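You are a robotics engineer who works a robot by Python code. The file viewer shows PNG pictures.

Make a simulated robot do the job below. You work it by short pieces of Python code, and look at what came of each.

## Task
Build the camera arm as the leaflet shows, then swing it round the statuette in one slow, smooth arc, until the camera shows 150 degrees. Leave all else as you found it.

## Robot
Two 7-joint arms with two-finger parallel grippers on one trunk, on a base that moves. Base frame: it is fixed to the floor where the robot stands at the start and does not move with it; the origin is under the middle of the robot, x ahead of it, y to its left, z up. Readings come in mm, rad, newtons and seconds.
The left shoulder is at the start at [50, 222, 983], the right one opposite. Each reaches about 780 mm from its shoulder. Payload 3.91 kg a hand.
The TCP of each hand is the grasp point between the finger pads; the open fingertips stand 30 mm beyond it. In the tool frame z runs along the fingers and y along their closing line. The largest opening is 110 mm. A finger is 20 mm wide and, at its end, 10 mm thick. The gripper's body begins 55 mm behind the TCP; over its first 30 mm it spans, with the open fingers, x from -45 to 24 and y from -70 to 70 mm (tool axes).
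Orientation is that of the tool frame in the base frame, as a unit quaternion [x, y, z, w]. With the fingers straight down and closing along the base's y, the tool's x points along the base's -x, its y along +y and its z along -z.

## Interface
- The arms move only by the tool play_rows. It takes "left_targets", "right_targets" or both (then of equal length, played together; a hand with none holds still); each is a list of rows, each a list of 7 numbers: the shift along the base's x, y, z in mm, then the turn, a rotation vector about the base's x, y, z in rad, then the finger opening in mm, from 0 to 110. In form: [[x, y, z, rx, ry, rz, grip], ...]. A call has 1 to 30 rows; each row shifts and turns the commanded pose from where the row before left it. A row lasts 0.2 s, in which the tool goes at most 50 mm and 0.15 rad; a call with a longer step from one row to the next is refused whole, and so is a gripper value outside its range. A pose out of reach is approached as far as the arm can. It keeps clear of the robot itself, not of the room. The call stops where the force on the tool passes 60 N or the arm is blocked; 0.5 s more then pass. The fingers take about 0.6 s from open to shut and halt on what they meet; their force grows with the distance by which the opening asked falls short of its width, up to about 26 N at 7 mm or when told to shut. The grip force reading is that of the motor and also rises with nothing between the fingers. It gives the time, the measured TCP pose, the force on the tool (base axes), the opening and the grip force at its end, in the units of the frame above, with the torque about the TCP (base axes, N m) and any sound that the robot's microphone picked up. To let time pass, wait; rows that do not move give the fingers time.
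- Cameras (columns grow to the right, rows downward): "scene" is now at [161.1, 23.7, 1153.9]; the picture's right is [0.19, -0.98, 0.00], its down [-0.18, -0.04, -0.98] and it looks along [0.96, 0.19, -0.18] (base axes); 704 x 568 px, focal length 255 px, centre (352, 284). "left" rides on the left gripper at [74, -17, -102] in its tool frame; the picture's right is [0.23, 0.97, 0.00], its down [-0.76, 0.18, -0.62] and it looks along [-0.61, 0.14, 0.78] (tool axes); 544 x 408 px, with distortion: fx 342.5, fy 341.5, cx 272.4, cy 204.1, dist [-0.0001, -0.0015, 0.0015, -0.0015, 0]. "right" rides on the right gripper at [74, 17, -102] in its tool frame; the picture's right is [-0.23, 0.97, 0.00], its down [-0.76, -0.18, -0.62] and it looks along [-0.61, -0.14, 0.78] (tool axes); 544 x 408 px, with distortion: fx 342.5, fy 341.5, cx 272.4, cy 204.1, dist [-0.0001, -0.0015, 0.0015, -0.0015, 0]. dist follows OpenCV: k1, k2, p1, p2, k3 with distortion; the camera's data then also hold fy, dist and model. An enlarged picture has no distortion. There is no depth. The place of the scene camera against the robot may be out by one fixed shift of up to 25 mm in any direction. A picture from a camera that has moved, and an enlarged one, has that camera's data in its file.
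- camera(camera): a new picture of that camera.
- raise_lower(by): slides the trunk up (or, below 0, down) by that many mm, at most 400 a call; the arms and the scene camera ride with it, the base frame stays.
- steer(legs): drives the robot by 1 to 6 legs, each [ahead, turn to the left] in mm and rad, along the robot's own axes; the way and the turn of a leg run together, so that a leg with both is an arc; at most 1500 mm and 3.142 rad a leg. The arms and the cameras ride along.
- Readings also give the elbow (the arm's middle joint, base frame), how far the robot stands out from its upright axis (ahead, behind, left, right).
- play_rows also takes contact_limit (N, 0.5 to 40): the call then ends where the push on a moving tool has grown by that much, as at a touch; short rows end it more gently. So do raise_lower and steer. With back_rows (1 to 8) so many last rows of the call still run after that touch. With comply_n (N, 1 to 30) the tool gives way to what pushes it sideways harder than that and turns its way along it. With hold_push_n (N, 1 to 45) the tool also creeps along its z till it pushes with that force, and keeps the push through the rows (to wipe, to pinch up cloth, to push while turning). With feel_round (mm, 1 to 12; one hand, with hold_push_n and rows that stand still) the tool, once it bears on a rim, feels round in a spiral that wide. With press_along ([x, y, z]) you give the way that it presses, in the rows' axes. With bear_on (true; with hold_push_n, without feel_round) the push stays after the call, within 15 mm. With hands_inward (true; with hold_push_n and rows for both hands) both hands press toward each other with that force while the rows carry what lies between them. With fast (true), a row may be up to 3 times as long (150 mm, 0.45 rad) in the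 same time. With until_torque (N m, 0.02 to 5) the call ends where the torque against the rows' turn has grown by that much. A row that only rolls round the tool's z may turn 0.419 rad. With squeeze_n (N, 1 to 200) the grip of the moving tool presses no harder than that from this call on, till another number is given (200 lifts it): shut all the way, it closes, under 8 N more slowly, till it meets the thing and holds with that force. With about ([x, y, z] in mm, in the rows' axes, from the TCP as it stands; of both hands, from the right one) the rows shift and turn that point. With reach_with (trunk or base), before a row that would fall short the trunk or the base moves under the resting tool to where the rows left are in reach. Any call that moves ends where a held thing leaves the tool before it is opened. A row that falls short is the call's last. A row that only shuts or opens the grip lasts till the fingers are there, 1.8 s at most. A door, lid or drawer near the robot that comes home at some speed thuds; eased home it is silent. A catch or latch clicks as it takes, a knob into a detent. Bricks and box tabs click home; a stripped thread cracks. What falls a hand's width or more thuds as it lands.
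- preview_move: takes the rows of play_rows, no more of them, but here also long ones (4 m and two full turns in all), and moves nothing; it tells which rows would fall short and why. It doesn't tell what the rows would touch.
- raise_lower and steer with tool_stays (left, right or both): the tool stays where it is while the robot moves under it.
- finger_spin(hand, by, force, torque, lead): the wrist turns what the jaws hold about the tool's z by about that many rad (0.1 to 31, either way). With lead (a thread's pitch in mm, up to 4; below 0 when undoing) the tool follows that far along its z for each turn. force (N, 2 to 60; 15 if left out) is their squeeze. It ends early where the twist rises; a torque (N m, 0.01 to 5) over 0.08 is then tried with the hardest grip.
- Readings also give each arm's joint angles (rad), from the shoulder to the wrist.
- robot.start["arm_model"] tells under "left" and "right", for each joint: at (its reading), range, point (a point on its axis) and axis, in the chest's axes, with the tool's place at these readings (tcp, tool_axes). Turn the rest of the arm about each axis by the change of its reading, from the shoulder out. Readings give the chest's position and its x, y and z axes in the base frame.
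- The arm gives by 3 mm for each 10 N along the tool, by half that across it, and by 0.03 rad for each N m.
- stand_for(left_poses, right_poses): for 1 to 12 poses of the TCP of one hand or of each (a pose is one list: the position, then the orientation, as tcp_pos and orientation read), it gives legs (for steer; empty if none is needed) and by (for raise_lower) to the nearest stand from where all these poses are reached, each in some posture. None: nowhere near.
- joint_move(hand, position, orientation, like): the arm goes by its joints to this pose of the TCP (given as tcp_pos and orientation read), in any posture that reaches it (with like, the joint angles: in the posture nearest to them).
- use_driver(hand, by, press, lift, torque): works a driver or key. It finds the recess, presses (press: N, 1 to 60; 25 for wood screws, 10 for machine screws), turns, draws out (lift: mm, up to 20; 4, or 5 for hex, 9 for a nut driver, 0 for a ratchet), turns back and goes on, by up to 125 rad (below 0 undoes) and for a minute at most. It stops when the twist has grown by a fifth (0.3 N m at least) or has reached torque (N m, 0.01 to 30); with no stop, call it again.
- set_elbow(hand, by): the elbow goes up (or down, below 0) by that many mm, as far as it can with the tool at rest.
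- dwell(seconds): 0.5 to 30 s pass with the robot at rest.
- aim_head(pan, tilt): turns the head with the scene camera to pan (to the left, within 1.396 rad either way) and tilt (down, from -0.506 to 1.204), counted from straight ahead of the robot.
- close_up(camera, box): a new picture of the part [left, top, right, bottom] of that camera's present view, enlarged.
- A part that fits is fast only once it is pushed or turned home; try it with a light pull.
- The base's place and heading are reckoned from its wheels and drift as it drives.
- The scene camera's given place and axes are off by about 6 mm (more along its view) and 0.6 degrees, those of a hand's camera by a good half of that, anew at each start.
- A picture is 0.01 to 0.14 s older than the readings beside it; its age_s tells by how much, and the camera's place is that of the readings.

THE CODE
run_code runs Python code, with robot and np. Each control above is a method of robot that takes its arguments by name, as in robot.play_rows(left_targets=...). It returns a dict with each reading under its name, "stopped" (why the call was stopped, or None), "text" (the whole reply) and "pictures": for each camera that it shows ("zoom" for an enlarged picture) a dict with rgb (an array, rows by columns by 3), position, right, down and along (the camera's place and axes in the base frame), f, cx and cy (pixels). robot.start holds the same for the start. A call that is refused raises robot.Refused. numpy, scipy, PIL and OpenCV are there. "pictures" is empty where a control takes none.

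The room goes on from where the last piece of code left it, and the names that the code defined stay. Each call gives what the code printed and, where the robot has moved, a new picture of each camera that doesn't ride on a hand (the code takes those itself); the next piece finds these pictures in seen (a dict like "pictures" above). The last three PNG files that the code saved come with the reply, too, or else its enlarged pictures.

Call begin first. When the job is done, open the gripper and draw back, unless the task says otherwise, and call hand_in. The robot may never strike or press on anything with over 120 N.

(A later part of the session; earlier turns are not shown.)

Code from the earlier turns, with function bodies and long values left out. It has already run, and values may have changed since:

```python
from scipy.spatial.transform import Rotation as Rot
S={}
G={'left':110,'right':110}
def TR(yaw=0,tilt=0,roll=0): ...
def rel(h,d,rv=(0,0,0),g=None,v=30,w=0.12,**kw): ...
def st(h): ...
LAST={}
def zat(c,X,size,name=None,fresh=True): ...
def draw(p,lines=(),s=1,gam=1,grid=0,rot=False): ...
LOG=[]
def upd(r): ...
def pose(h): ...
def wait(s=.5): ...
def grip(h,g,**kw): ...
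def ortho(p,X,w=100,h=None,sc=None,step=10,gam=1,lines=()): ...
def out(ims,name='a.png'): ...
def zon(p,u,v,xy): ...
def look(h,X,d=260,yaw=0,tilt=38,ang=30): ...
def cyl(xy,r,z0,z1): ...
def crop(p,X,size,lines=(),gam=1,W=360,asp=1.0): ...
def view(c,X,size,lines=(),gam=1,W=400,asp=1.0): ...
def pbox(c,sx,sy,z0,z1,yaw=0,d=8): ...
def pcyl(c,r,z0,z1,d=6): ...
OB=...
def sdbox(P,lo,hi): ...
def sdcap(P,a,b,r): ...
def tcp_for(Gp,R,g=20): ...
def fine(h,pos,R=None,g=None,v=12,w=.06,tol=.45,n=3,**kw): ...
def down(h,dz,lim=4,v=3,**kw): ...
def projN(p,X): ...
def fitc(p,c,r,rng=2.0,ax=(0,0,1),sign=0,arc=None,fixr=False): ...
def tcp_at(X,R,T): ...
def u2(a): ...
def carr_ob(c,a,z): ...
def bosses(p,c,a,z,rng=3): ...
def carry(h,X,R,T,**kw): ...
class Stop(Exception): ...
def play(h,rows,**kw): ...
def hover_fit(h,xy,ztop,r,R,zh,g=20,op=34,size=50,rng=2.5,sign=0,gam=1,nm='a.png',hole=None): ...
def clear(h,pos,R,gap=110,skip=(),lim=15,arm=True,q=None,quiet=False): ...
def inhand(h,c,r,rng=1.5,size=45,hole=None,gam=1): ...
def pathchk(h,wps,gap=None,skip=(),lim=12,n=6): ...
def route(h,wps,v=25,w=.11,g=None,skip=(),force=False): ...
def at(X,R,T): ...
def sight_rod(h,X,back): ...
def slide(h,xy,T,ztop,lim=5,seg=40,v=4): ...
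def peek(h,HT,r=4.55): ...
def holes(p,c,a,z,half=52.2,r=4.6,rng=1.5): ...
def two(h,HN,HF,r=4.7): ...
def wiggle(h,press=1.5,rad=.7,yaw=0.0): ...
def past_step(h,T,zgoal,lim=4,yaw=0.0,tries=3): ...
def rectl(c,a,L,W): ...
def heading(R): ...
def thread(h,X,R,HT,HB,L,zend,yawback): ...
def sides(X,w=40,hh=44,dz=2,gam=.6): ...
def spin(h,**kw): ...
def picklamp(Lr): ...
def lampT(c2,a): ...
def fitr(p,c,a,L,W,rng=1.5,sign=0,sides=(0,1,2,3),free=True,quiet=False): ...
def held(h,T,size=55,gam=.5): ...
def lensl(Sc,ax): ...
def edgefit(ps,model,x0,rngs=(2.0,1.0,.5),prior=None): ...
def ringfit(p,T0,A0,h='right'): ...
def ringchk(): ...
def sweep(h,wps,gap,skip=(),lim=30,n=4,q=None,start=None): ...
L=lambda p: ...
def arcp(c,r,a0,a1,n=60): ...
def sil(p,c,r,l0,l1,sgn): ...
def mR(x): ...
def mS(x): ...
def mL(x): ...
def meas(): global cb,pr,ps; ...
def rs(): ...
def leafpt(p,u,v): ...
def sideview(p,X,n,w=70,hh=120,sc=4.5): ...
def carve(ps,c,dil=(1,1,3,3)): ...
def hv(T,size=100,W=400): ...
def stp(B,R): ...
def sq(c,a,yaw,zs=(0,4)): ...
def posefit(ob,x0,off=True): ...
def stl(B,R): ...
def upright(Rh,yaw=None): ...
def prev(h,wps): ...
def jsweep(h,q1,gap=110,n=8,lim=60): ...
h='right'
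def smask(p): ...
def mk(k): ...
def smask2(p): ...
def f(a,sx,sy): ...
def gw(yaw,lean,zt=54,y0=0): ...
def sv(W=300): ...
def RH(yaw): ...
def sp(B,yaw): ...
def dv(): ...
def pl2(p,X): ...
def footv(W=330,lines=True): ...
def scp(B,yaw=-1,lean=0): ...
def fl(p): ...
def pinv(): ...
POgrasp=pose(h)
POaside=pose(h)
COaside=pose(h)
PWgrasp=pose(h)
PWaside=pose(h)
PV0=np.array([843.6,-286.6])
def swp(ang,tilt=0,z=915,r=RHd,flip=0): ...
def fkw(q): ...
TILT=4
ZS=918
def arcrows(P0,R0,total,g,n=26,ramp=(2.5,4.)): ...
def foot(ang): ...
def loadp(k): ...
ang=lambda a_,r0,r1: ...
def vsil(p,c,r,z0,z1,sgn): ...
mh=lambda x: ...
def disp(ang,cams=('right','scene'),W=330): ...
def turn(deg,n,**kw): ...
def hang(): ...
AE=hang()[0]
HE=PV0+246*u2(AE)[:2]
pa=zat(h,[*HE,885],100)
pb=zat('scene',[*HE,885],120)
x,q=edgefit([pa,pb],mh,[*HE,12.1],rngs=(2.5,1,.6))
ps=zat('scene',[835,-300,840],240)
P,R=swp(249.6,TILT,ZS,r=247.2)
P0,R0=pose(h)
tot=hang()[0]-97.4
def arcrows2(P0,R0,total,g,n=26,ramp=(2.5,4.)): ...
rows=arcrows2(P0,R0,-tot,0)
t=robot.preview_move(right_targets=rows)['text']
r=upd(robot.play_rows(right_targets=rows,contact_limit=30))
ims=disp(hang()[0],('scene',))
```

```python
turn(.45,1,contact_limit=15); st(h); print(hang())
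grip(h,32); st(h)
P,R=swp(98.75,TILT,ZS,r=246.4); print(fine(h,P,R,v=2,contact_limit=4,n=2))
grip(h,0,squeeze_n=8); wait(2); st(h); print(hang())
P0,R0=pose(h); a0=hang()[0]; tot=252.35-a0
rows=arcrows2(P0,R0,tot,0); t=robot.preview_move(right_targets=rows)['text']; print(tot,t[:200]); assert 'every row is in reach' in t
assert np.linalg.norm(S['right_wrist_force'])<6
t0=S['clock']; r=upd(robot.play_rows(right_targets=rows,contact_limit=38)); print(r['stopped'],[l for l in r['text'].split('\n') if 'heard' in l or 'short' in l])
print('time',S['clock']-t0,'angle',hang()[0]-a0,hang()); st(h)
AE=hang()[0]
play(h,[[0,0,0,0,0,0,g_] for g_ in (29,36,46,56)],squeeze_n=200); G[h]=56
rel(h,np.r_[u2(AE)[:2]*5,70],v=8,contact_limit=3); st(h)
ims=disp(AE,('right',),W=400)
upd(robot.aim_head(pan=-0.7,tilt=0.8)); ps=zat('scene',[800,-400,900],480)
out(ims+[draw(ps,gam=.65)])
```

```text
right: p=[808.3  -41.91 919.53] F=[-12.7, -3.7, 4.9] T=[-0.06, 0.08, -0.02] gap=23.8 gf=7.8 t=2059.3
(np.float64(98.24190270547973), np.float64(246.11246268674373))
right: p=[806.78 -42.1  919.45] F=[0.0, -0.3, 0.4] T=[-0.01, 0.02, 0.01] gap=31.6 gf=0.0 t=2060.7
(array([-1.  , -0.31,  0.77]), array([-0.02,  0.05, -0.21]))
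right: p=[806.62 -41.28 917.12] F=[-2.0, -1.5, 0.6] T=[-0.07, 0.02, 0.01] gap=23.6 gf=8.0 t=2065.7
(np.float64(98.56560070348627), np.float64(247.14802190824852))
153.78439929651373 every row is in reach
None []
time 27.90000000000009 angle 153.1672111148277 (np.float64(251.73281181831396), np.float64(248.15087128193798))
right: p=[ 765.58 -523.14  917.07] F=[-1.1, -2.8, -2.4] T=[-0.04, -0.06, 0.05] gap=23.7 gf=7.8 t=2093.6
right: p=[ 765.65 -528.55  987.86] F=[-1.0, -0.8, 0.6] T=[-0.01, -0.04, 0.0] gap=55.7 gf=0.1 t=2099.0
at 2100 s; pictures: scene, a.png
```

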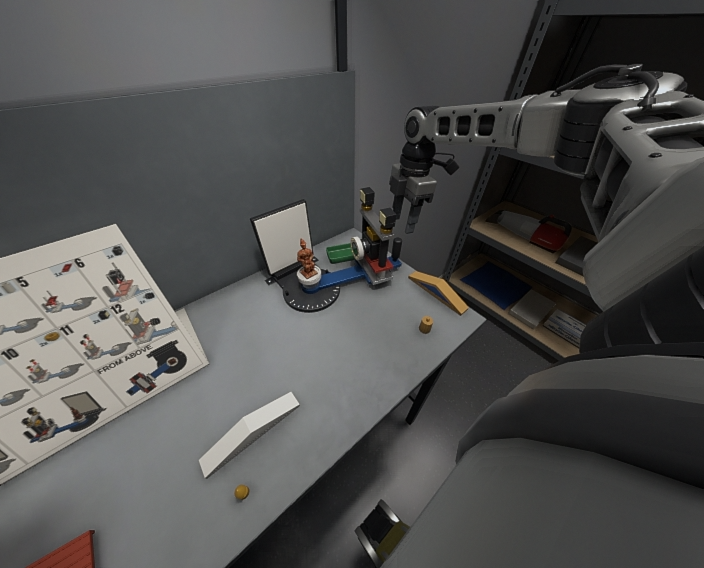

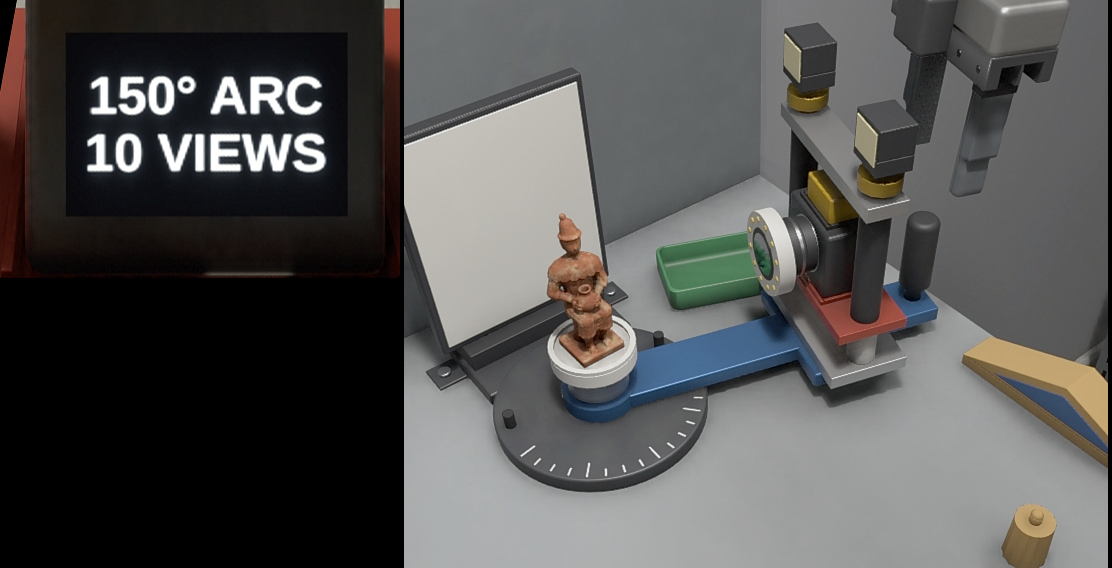

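```python
Rz_=Rot.from_euler('z',251.7-98.7,degrees=True); C=np.r_[PV0,0]
for n in ['handle','arm','carriage','rodN','rodF','spF','spN','red','cambody','tubeF','tubeN','bar','nutN','nutF','lampF','lampN','lens','ring']: OB[n]=C+Rz_.apply(OB[n]-C)
dO=(POaside[0]-POgrasp[0])*[1,1,0]; Pa=np.array([662,-520.2,859.])+dO; Pb=np.array([662,-520.2,859.]); RO2=TR(179,0)
w=[(np.array([700,-560,1010]),TR(225,0)),(Pa+[0,0,75],RO2)]
print(prev(h,w+[(Pa,RO2),(Pb,RO2),(Pb+[0,0,80],RO2)])); sweep(h,w+[(Pa,RO2),(Pb,RO2),(Pb+[0,0,80],RO2)],56,n=2,lim=30,skip=('pedO',))
route(h,w,v=15); fine(h,Pa+[0,0,60],RO2,v=5,n=1)
p=zat(h,Pa-[0,0,10],190); out([ortho(p,Pa,70,90,6,gam=.8),draw(LAST[h],gam=.8)]); print(Pa)
```

```text
every row is in reach
[ 733. -544.  999.] [] [ 1.46  1.32 -1.56  1.23  1.61 -1.45 -1.11] e0.00 [ 447. -506. 1219.]
[ 700. -560. 1010.] [] [ 1.27  1.42 -1.32  1.34  1.54 -1.52 -0.87] e0.00 [ 415. -515. 1216.]
[ 662. -544.  972.] [] [ 0.78  1.53 -0.98  1.53  1.55 -1.38 -0.4 ] e0.00 [ 380. -520. 1218.]
[ 625. -529.  934.] [] [ 0.44  1.65 -0.86  1.67  1.6  -1.15  0.06] e0.00 [ 361. -521. 1242.]
[ 625. -529.  896.] [] [ 0.3   1.58 -0.79  1.62  1.55 -1.08  0.07] e0.00 [ 370. -521. 1222.]
[ 625. -529.  859.] [(9, 'table', 'f+')] [ 0.3   1.49 -0.83  1.55  1.5  -1.04  0.06] e0.00 [ 377. -519. 1197.]
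[ 643. -525.  859.] [(9, 'table', 'f-')] [ 0.4   1.43 -0.86  1.5   1.46 -1.1   0.06] e0.00 [ 387. -516. 1182.]
[ 662. -520.  859.] [(9, 'table', 'f-')] [ 0.51  1.37 -0.93  1.45  1.43 -1.15  0.06] e0.00 [ 400. -512. 1170.]
[ 662. -520.  899.] [] [ 0.63  1.45 -0.99  1.52  1.48 -1.21  0.08] e0.00 [ 393. -517. 1193.]
[ 662. -520.  939.] [] [ 0.69  1.51 -0.97  1.58  1.52 -1.29  0.09] e0.00 [ 385. -519. 1209.]
[ 624.59 -528.81  859.  ]
at 2105 s; pictures: scene, a.png
```

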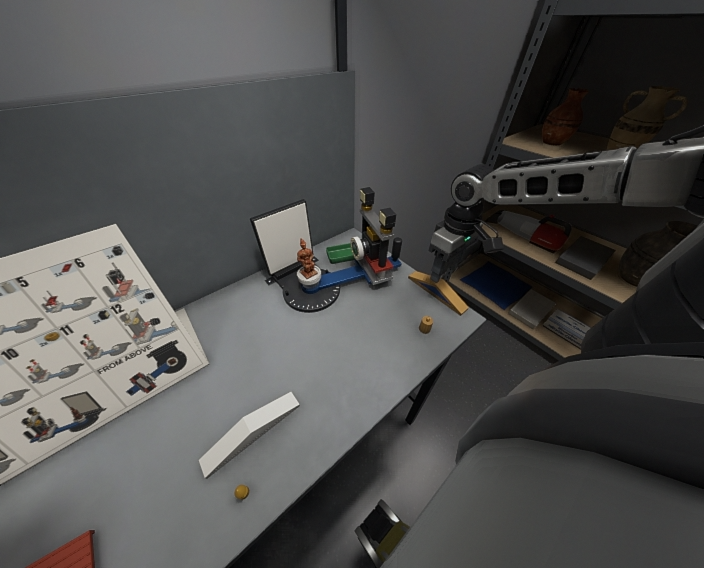

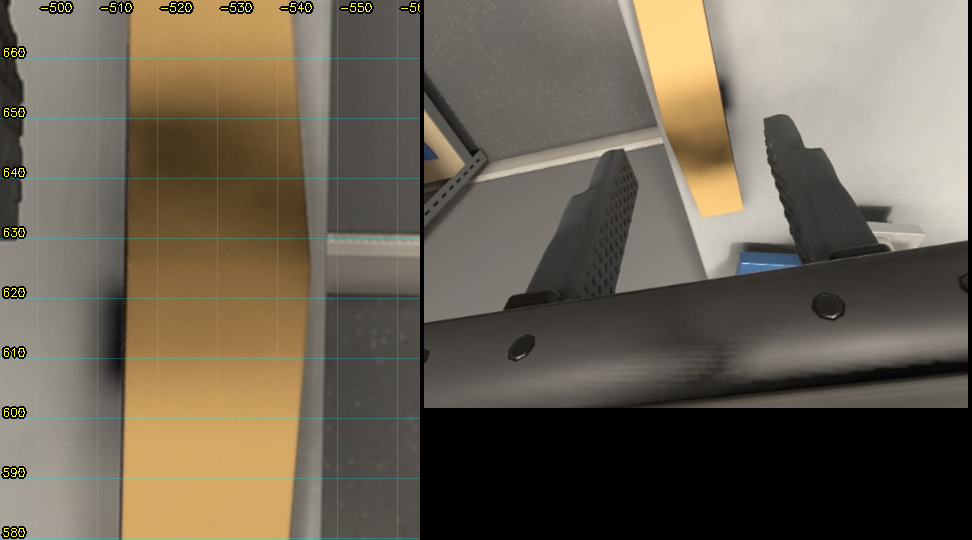

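```python
Pa=np.array([625.5,-530,859.])
print(fine(h,Pa,RO2,v=6,contact_limit=3,n=2))
grip(h,0,squeeze_n=5); wait(.5); grip(h,0,squeeze_n=200); st(h); g0=pose(h)
rel(h,[0,0,2.5],v=1); wait(.5); st(h)
fine(h,np.array([661,-520.6,g0[0][2]+2]),RO2,v=2.5,contact_limit=3,n=1); st(h)
down(h,4,lim=3,v=.7); print(pose(h)[0]-g0[0])
grip(h,0,squeeze_n=4); play(h,[[0,0,0,0,0,0,g_] for g_ in (35,42,50,56)],squeeze_n=200); G[h]=56
rel(h,[0,0,75],v=10,contact_limit=3)
OB['pedO']=OB['pedO']-[-37.4,-8.6,0]
RC2=TR(160,0); Ca=np.r_[COaside[0][:2]+[1,-.5],857.]; Cb=np.array([705.7,-285.5,857.])
w=[(Ca+[0,0,75],RC2)]; w2=[(Ca,RC2),(Cb+[0,0,4],RC2),(Cb+[0,0,90],RC2)]
print(prev(h,w+w2)); sweep(h,w+w2,50,n=2,lim=30,skip=('column',))
route(h,w,v=15); grip(h,50); fine(h,Ca+[0,0,60],RC2,v=5,n=1)
p=zat(h,Ca,90); print(fitc(p,np.r_[Ca[:2],854.3],12.2,rng=3)); ps=zat('scene',[720,-500,840],260)
out([ortho(p,np.r_[Ca[:2],854.3],50,50,8,gam=.7),draw(ps,gam=.7)])
```

```text
(array([ 0.05,  0.06, -0.54]), array([-0.  , -0.2 ,  0.06]))
right: p=[ 625.41 -529.83  859.54] F=[-1.4, 0.3, -0.5] T=[0.01, 0.03, 0.0] gap=29.8 gf=25.7 t=2112.3
right: p=[ 626.51 -529.67  861.14] F=[0.2, 0.6, -1.9] T=[0.03, 0.02, 0.0] gap=29.8 gf=25.9 t=2113.7
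right: p=[ 660.52 -519.8   861.7 ] F=[-0.3, -0.4, -3.0] T=[0.03, 0.0, 0.0] gap=29.8 gf=25.5 t=2117.3
STOP right stopped in row 6 (right hand): the force on the tool changed by as much as was asked; the commanded pose now lies on the row's line, as far along as t
  went down 1.6 of 4.0 [1.0, 0.7, -3.0] [0.0, 0.01, -0.01]
[34.98  9.59  0.54]
every row is in reach
[ 616. -469.  934.] [] [ 0.87  1.64 -1.27  1.89  1.49 -1.18  0.46] e0.00 [ 355. -521. 1235.]
[ 572. -418.  932.] [] [ 0.54  1.75 -1.06  2.16  1.41 -1.06  0.84] e0.00 [ 343. -519. 1265.]
[ 572. -418.  894.] [] [ 0.27  1.69 -0.91  2.1   1.33 -0.97  0.88] e0.00 [ 360. -521. 1251.]
[ 572. -418.  857.] [(7, 'table', 'f-')] [ 0.2   1.59 -0.91  2.02  1.24 -0.94  0.9 ] e0.00 [ 367. -521. 1222.]
[ 639. -352.  859.] [(9, 'table', 'f-')] [ 0.53  1.28 -1.02  1.95  1.15 -1.25  1.01] e0.00 [ 414. -503. 1147.]
[ 706. -286.  861.] [(11, 'table', 'f-')] [ 0.8   0.99 -1.18  1.78  1.12 -1.39  1.09] e0.00 [ 486. -463. 1112.]
[ 706. -286.  904.] [] [ 0.97  1.06 -1.28  1.86  1.23 -1.43  1.13] e0.00 [ 491. -472. 1142.]
[ 706. -286.  947.] [] [ 1.14  1.1  -1.36  1.91  1.33 -1.47  1.16] e0.00 [ 494. -479. 1170.]
(array([ 573.05, -418.53,  854.3 ]), np.float64(12.219170567814158), 0.7916666666666666)
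at 2129 s; pictures: scene, a.png
```

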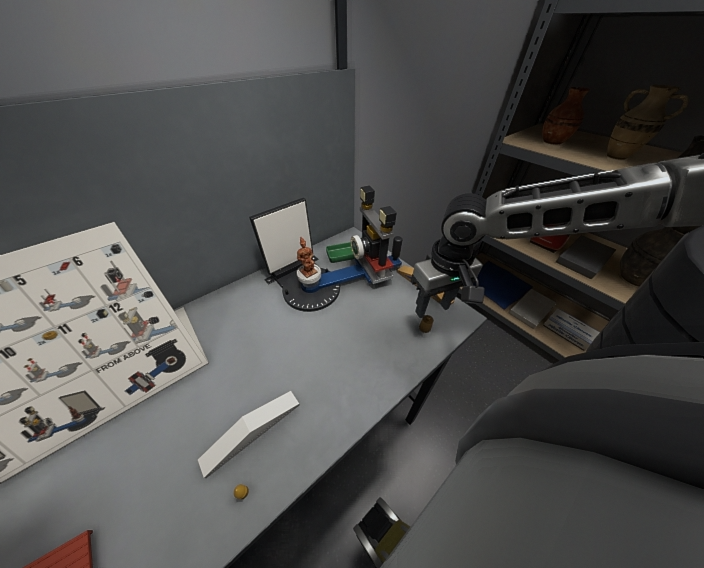

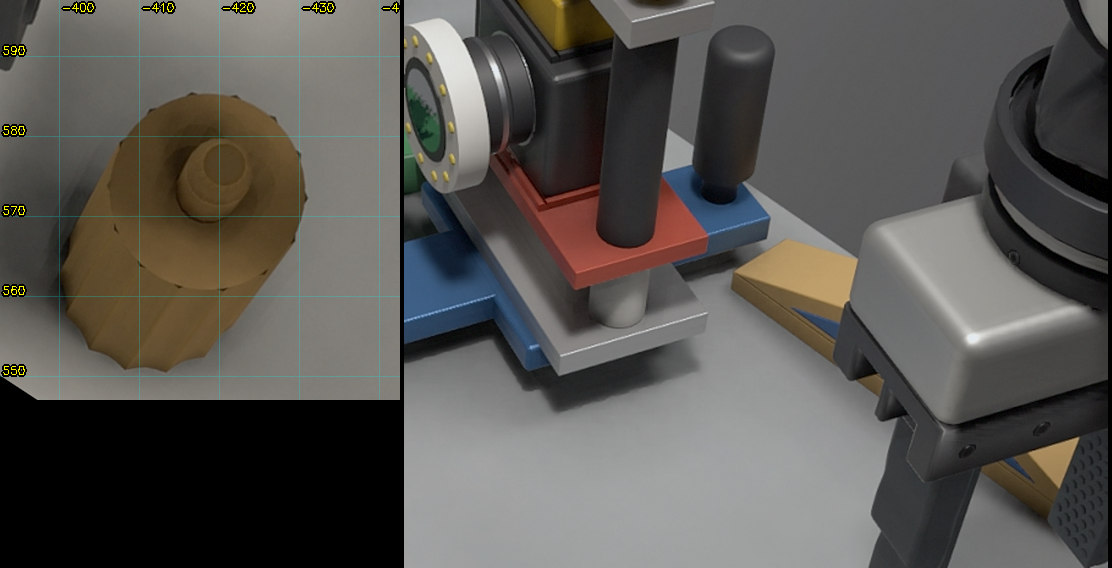

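```python
Ca=np.array([572.6,-418.2,857.])
print(fine(h,Ca,RC2,v=6,contact_limit=3,n=2))
grip(h,0,squeeze_n=4); wait(.5); grip(h,0,squeeze_n=15); st(h); g0=pose(h)
i0=view(h,[*Ca[:2],845],70,gam=.7,W=330)[0]
rel(h,[0,0,5],v=1); wait(.5); st(h)
fine(h,np.r_[Cb[:2],g0[0][2]+5],RC2,v=7,contact_limit=4,n=2); st(h)
down(h,8,lim=2.5,v=.8); print(pose(h)[0],pose(h)[0]-g0[0])
i1=view(h,[*Cb[:2],845],70,gam=.7,W=330)[0]
grip(h,0,squeeze_n=4); play(h,[[0,0,0,0,0,0,g_] for g_ in (32,38,44,50)],squeeze_n=200); G[h]=50
rel(h,[0,0,75],v=10,contact_limit=3)
OB['column']=pcyl(Cb[:2],15,820,864)
p=zat(h,Cb,90); print(fitc(p,np.r_[Cb[:2],854.3],12.2,rng=3))
out([i0,i1,ortho(p,np.r_[Cb[:2],854.3],50,50,7,gam=.7)])
RW2=TR(269.5,0); Wa=np.array([640.1,-31.7,859.])+(PWaside[0]-PWgrasp[0])*[1,1,0]; Wb=np.array([640.1,-31.7,859.])
w=[(np.array([660,-170,950]),TR(215,0)),(Wa+[0,0,75],RW2)]; w2=[(Wa,RW2),(Wb,RW2),(Wb+[0,0,90],RW2)]
print(prev(h,w+w2)); sweep(h,w+w2,56,n=2,lim=30,skip=('pedW',))
```

```text
(array([-0.69,  0.68,  1.08]), array([0.06, 0.26, 0.07]))
right: p=[ 572.59 -418.29  855.72] F=[0.7, -0.9, 0.5] T=[0.01, -0.03, -0.01] gap=26.7 gf=15.0 t=2135.6
right: p=[ 574.   -417.91  861.52] F=[-0.3, 0.2, -0.2] T=[-0.04, 0.04, -0.01] gap=26.7 gf=14.9 t=2137.4
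right: p=[ 705.84 -285.75  861.47] F=[-0.1, -0.3, -0.3] T=[0.0, 0.01, 0.01] gap=26.7 gf=14.8 t=2146.3
STOP right stopped in row 9 (right hand): the force on the tool changed by as much as was asked; the commanded pose now lies on the row's line, as far along as t
  went down 4.6 of 8.0 [-0.1, 0.7, 0.5] [-0.01, 0.0, -0.03]
[ 705.56 -285.83  856.83] [132.97 132.46   1.11]
(array([ 704.24, -284.62,  854.3 ]), np.float64(12.205268256068303), 0.875)
every row is in reach
[ 683. -228.  941.] [] [ 1.3   1.   -1.6   2.02  1.33 -1.41  0.91] e0.00 [ 523. -462. 1182.]
[ 660. -170.  950.] [] [ 1.38  0.86 -1.68  2.11  1.33 -1.42  0.66] e0.00 [ 557. -435. 1188.]
[644. -95. 942.] [] [ 1.42  0.61 -1.75  2.07  1.33 -1.4   0.41] e0.00 [ 605. -376. 1187.]
[628. -20. 934.] [] [ 1.42  0.34 -1.79  1.97  1.34 -1.38  0.11] e0.00 [ 636. -302. 1183.]
[628. -20. 896.] [] [ 1.29  0.34 -1.78  1.91  1.22 -1.38  0.07] e0.00 [ 628. -302. 1147.]
[628. -20. 859.] [(9, 'table', 'f-')] [ 1.16  0.34 -1.75  1.84  1.1  -1.39  0.02] e0.00 [ 614. -302. 1111.]
[634. -26. 859.] [(9, 'table', 'f-')] [ 1.16  0.36 -1.74  1.84  1.11 -1.38 -0.  ] e0.00 [ 613. -307. 1112.]
[640. -32. 859.] [(9, 'table', 'f-')] [ 1.16  0.37 -1.74  1.83  1.11 -1.38 -0.03] e0.00 [ 612. -312. 1112.]
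[640. -32. 904.] [] [ 1.32  0.38 -1.77  1.91  1.25 -1.38  0.03] e0.00 [ 626. -314. 1154.]
[640. -32. 949.] [] [ 1.47  0.38 -1.78  1.97  1.39 -1.38  0.06] e0.00 [ 634. -315. 1197.]
at 2154 s; pictures: scene, a.png
```

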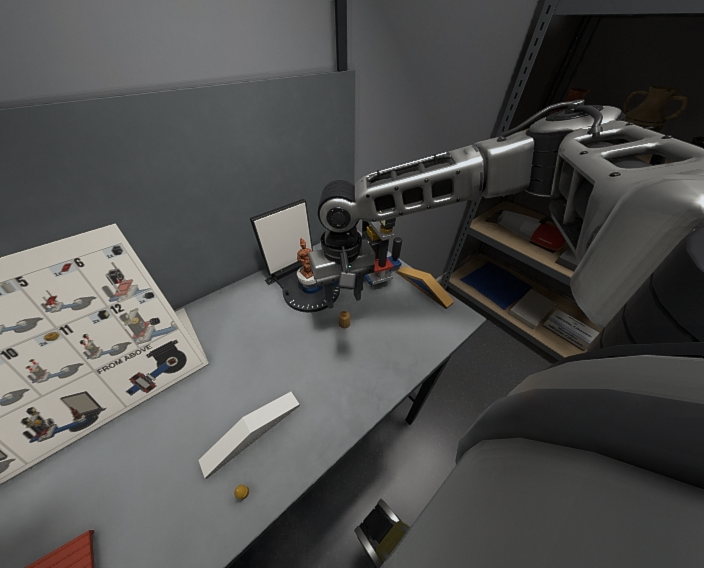

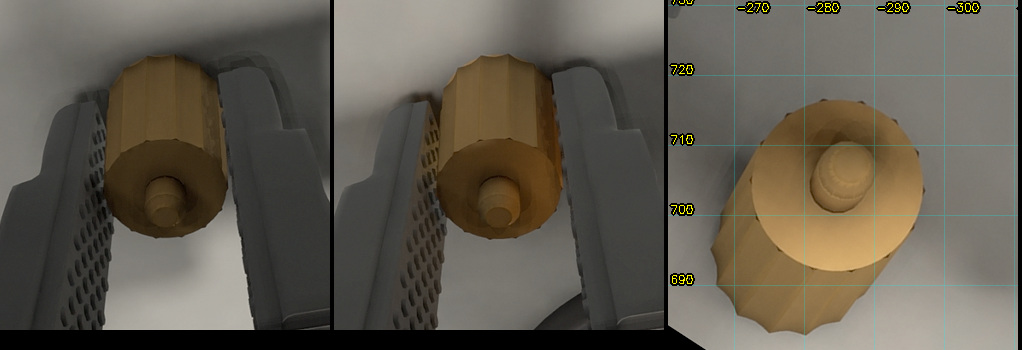

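```python
route(h,w,v=18); grip(h,56); fine(h,Wa+[0,0,60],RW2,v=5,n=1)
p=zat(h,Wa-[0,0,10],170); i0=ortho(p,Wa,90,70,5,gam=1); print(Wa)
print(fine(h,Wa,RW2,v=6,contact_limit=3,n=2)); st(h)
grip(h,0,squeeze_n=5); wait(.5); grip(h,0,squeeze_n=200); st(h); g0=pose(h)
assert 28<S['right_finger_gap']<32
rel(h,[0,0,3],v=1); wait(.5)
fine(h,np.r_[Wb[:2],g0[0][2]+2.5],RW2,v=2,contact_limit=4,n=1)
down(h,5,lim=3,v=.7); print(pose(h)[0]-g0[0])
grip(h,0,squeeze_n=4); play(h,[[0,0,0,0,0,0,g_] for g_ in (35,42,50,56)],squeeze_n=200); G[h]=56
rel(h,[0,0,75],v=10,contact_limit=3)
OB['pedW']=OB['pedW']-np.r_[(PWaside[0]-PWgrasp[0])[:2],0]
p=zat(h,Wb-[0,0,10],170); out([i0,ortho(p,Wb,90,70,5,gam=1)])
```

```text
[628.25 -19.92 859.  ]
(array([ 0.06, -0.72, -0.39]), array([ 0.07, -0.3 , -0.23]))
right: p=[628.18 -19.19 859.39] F=[0.6, -0.4, 0.3] T=[0.0, -0.03, 0.02] gap=55.8 gf=0.0 t=2164.2
right: p=[627.92 -19.46 859.21] F=[-0.2, 0.2, 0.3] T=[0.0, -0.03, 0.0] gap=29.5 gf=25.6 t=2167.8
STOP right stopped in row 7 (right hand): the force on the tool changed by as much as was asked; the commanded pose now lies on the row's line, as far along as t
  went down 2.6 of 5.0 [0.4, -0.4, -1.6] [0.0, 0.0, 0.01]
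[ 13.19 -13.18   1.23]
at 2179 s; pictures: scene, a.png
```

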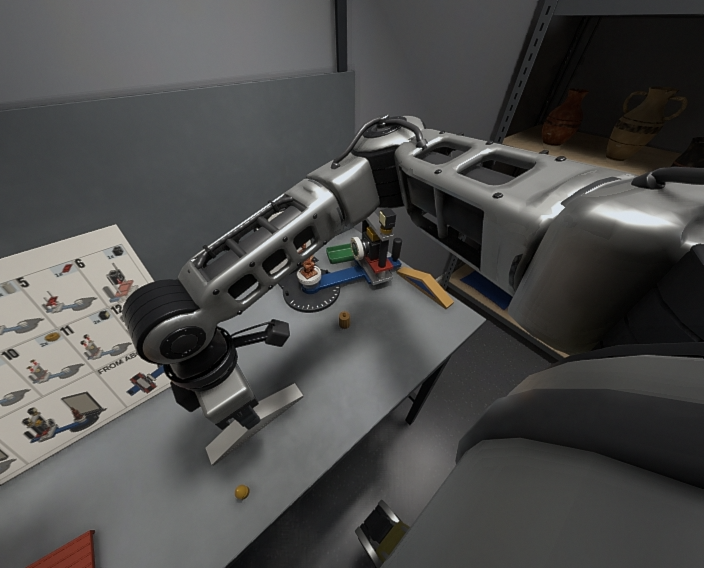

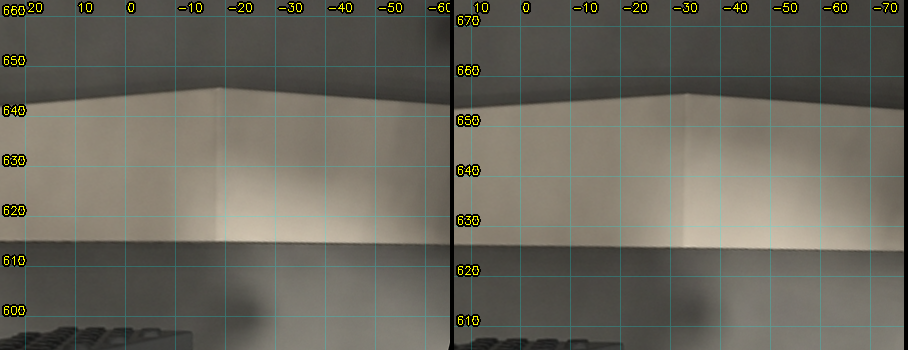

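```python
w=[(np.array([630,-200,1030]),TR(220,0)),(np.array([610,-400,1060]),TR(210,0)),(np.array([680,-540,1050]),TR(235,-4)),(swp(251.7,4,1000,r=262))]
print(prev(h,w)); sweep(h,w,56,n=2,lim=35); route(h,w,v=22); grip(h,90)
ims=disp(251.7,('right',),W=380)+[draw(LAST[h],gam=.7)]; out(ims,'a.png')
w=[(np.array([730,-570,1080]),TR(240,-4)),(np.array([590,-540,1130]),TR(200,0))]
print(prev(h,w)); sweep(h,w,90,n=2,lim=35); route(h,w,v=20); grip(h,110); grip('left',110)
upd(robot.aim_head(pan=-0.55,tilt=0.8)); out([draw(zat('scene',[770,-330,890],620),gam=.65)],'b.png')
upd(robot.aim_head(pan=0.8,tilt=0.7)); out([draw(zat('scene',[660,480,830],680),gam=.65)],'c.png')
upd(robot.aim_head(pan=0,tilt=0.75)); st('left'); st('right')
```

```text
every row is in reach
[ 635. -117.  983.] [] [ 1.54  0.7  -1.76  2.18  1.43 -1.42  0.37] e0.00 [ 595. -399. 1220.]
[ 630. -200. 1030.] [] [ 1.64  1.03 -1.7   2.3   1.56 -1.5   0.57] e0.00 [ 524. -468. 1241.]
[ 620. -300. 1045.] [] [ 1.49  1.4  -1.47  2.3   1.57 -1.6   0.29] e0.00 [ 425. -513. 1228.]
[ 610. -400. 1060.] [] [ 1.05  1.68 -1.01  2.16  1.64 -1.57 -0.02] e0.00 [ 348. -520. 1248.]
[ 645. -470. 1055.] [] [ 0.64  1.68 -0.67  1.86  1.67 -1.49 -0.52] e0.00 [ 356. -520. 1257.]
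[ 680. -540. 1050.] [] [ 1.04  1.53 -0.99  1.49  1.6  -1.58 -1.  ] e0.00 [ 386. -519. 1226.]
[ 721. -538. 1025.] [] [ 1.33  1.38 -1.33  1.32  1.59 -1.53 -1.17] e0.00 [ 428. -511. 1218.]
[ 761. -536. 1000.] [] [ 1.36  1.22 -1.41  1.11  1.59 -1.49 -1.37] e0.00 [ 474. -495. 1209.]
every row is in reach
[ 745. -553. 1039.] [] [ 1.49  1.28 -1.46  1.14  1.6  -1.57 -1.3 ] e0.00 [ 457. -502. 1224.]
[ 730. -570. 1080.] [] [ 1.64  1.32 -1.52  1.13  1.6  -1.66 -1.24] e0.00 [ 447. -506. 1237.]
[ 660. -555. 1105.] [] [ 1.19  1.56 -0.97  1.49  1.58 -1.77 -0.76] e0.00 [ 377. -520. 1233.]
[ 590. -540. 1130.] [] [ 0.98  1.85 -0.84  1.75  1.75 -1.7  -0.38] e0.00 [ 306. -513. 1278.]
  goto err right [-1.62  0.43  3.69] [-0.23  0.03 -0.06]
left: p=[ 680.23  419.2  1140.49] F=[0.3, -0.2, 0.7] T=[0.0, 0.0, 0.0] gap=109.7 gf=0.1 t=2197.4
right: p=[ 591.63 -540.43 1126.13] F=[-0.1, 0.8, -1.2] T=[0.0, 0.0, -0.01] gap=110.1 gf=0.1 t=2197.4
at 2197 s; pictures: scene, a.png, b.png, c.png
```

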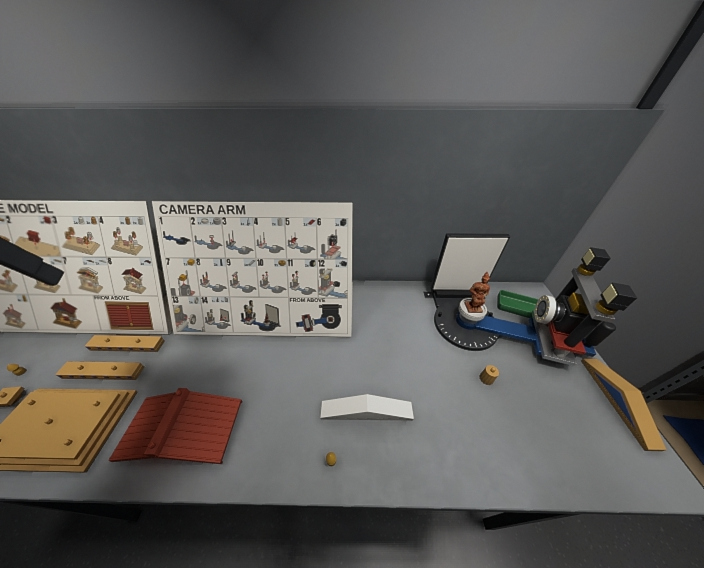

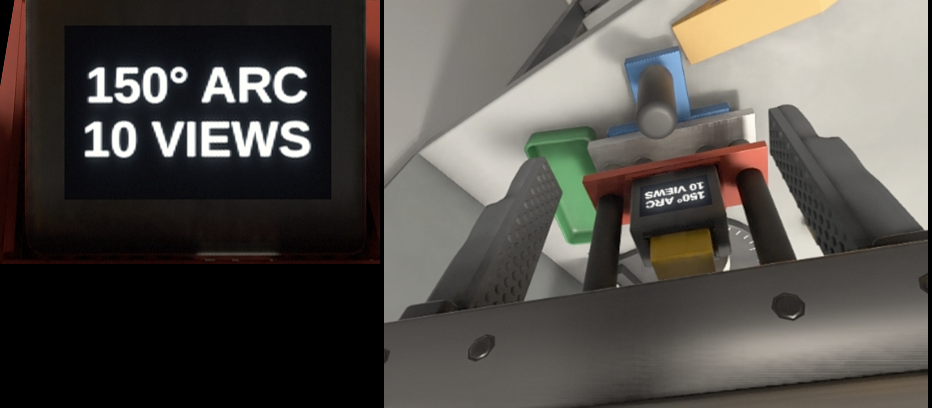

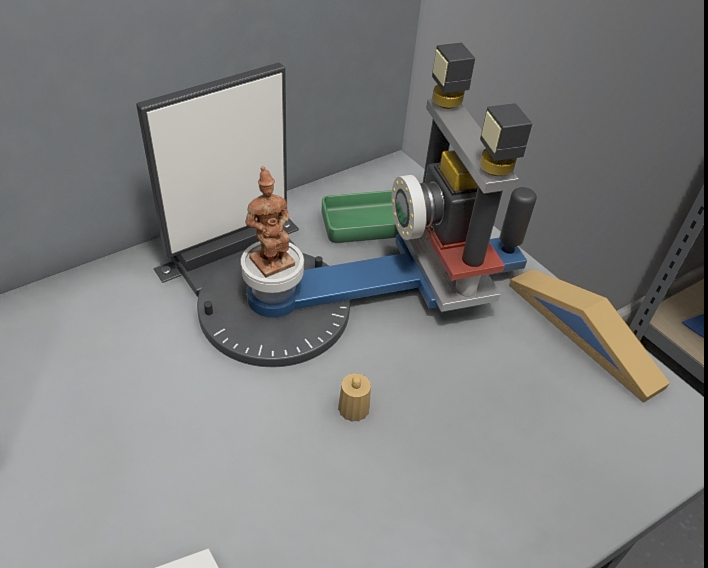

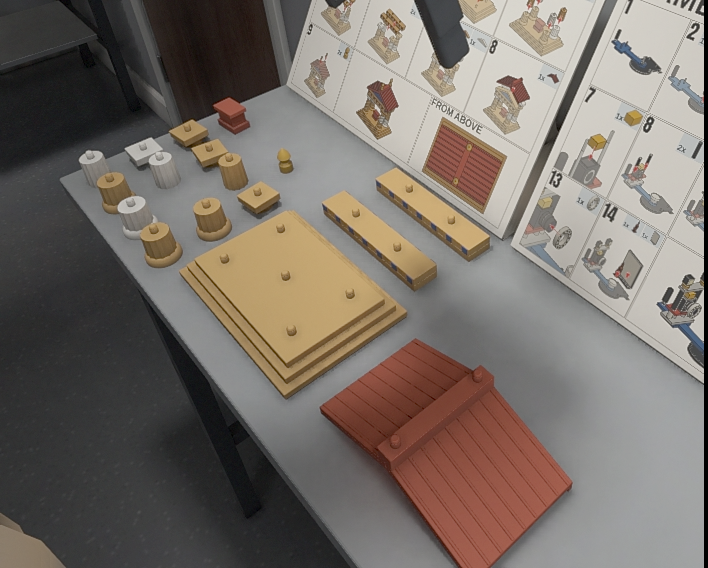

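```python
prevn=0
for r_ in LOG:
    n=r_.get('stops so far',prevn)
    if n!=prevn: print(r_['clock'],n,r_.get('stopped')); prevn=n
print([(r_['clock'],r_['stopped'][:140]) for r_ in LOG if r_.get('stopped') and 'as much as was asked' not in r_['stopped']])
print('max force',max((np.linalg.norm(r_[k]),r_['clock']) for r_ in LOG for k in('left_wrist_force','right_wrist_force') if k in r_))
```

```text
121.2 1 None
[(407.5, 'stopped in row 7 (right hand): the held thing left the tool; the commanded pose is now the measured one'), (1118.4, 'it turns too hard, or the strokes slip, at about 0.23 N m'), (1306.6, 'it turns too hard, or the strokes slip, at about 0.23 N m'), (1368.4, 'stopped in row 6 (right hand): the held thing left the tool; the commanded pose is now the measured one')]
max force (np.float64(17.844046626256052), 2054.6)
at 2197 s; pictures: none, as the robot has not moved
```

Request:
hand_in()

```text
Handed in.
```

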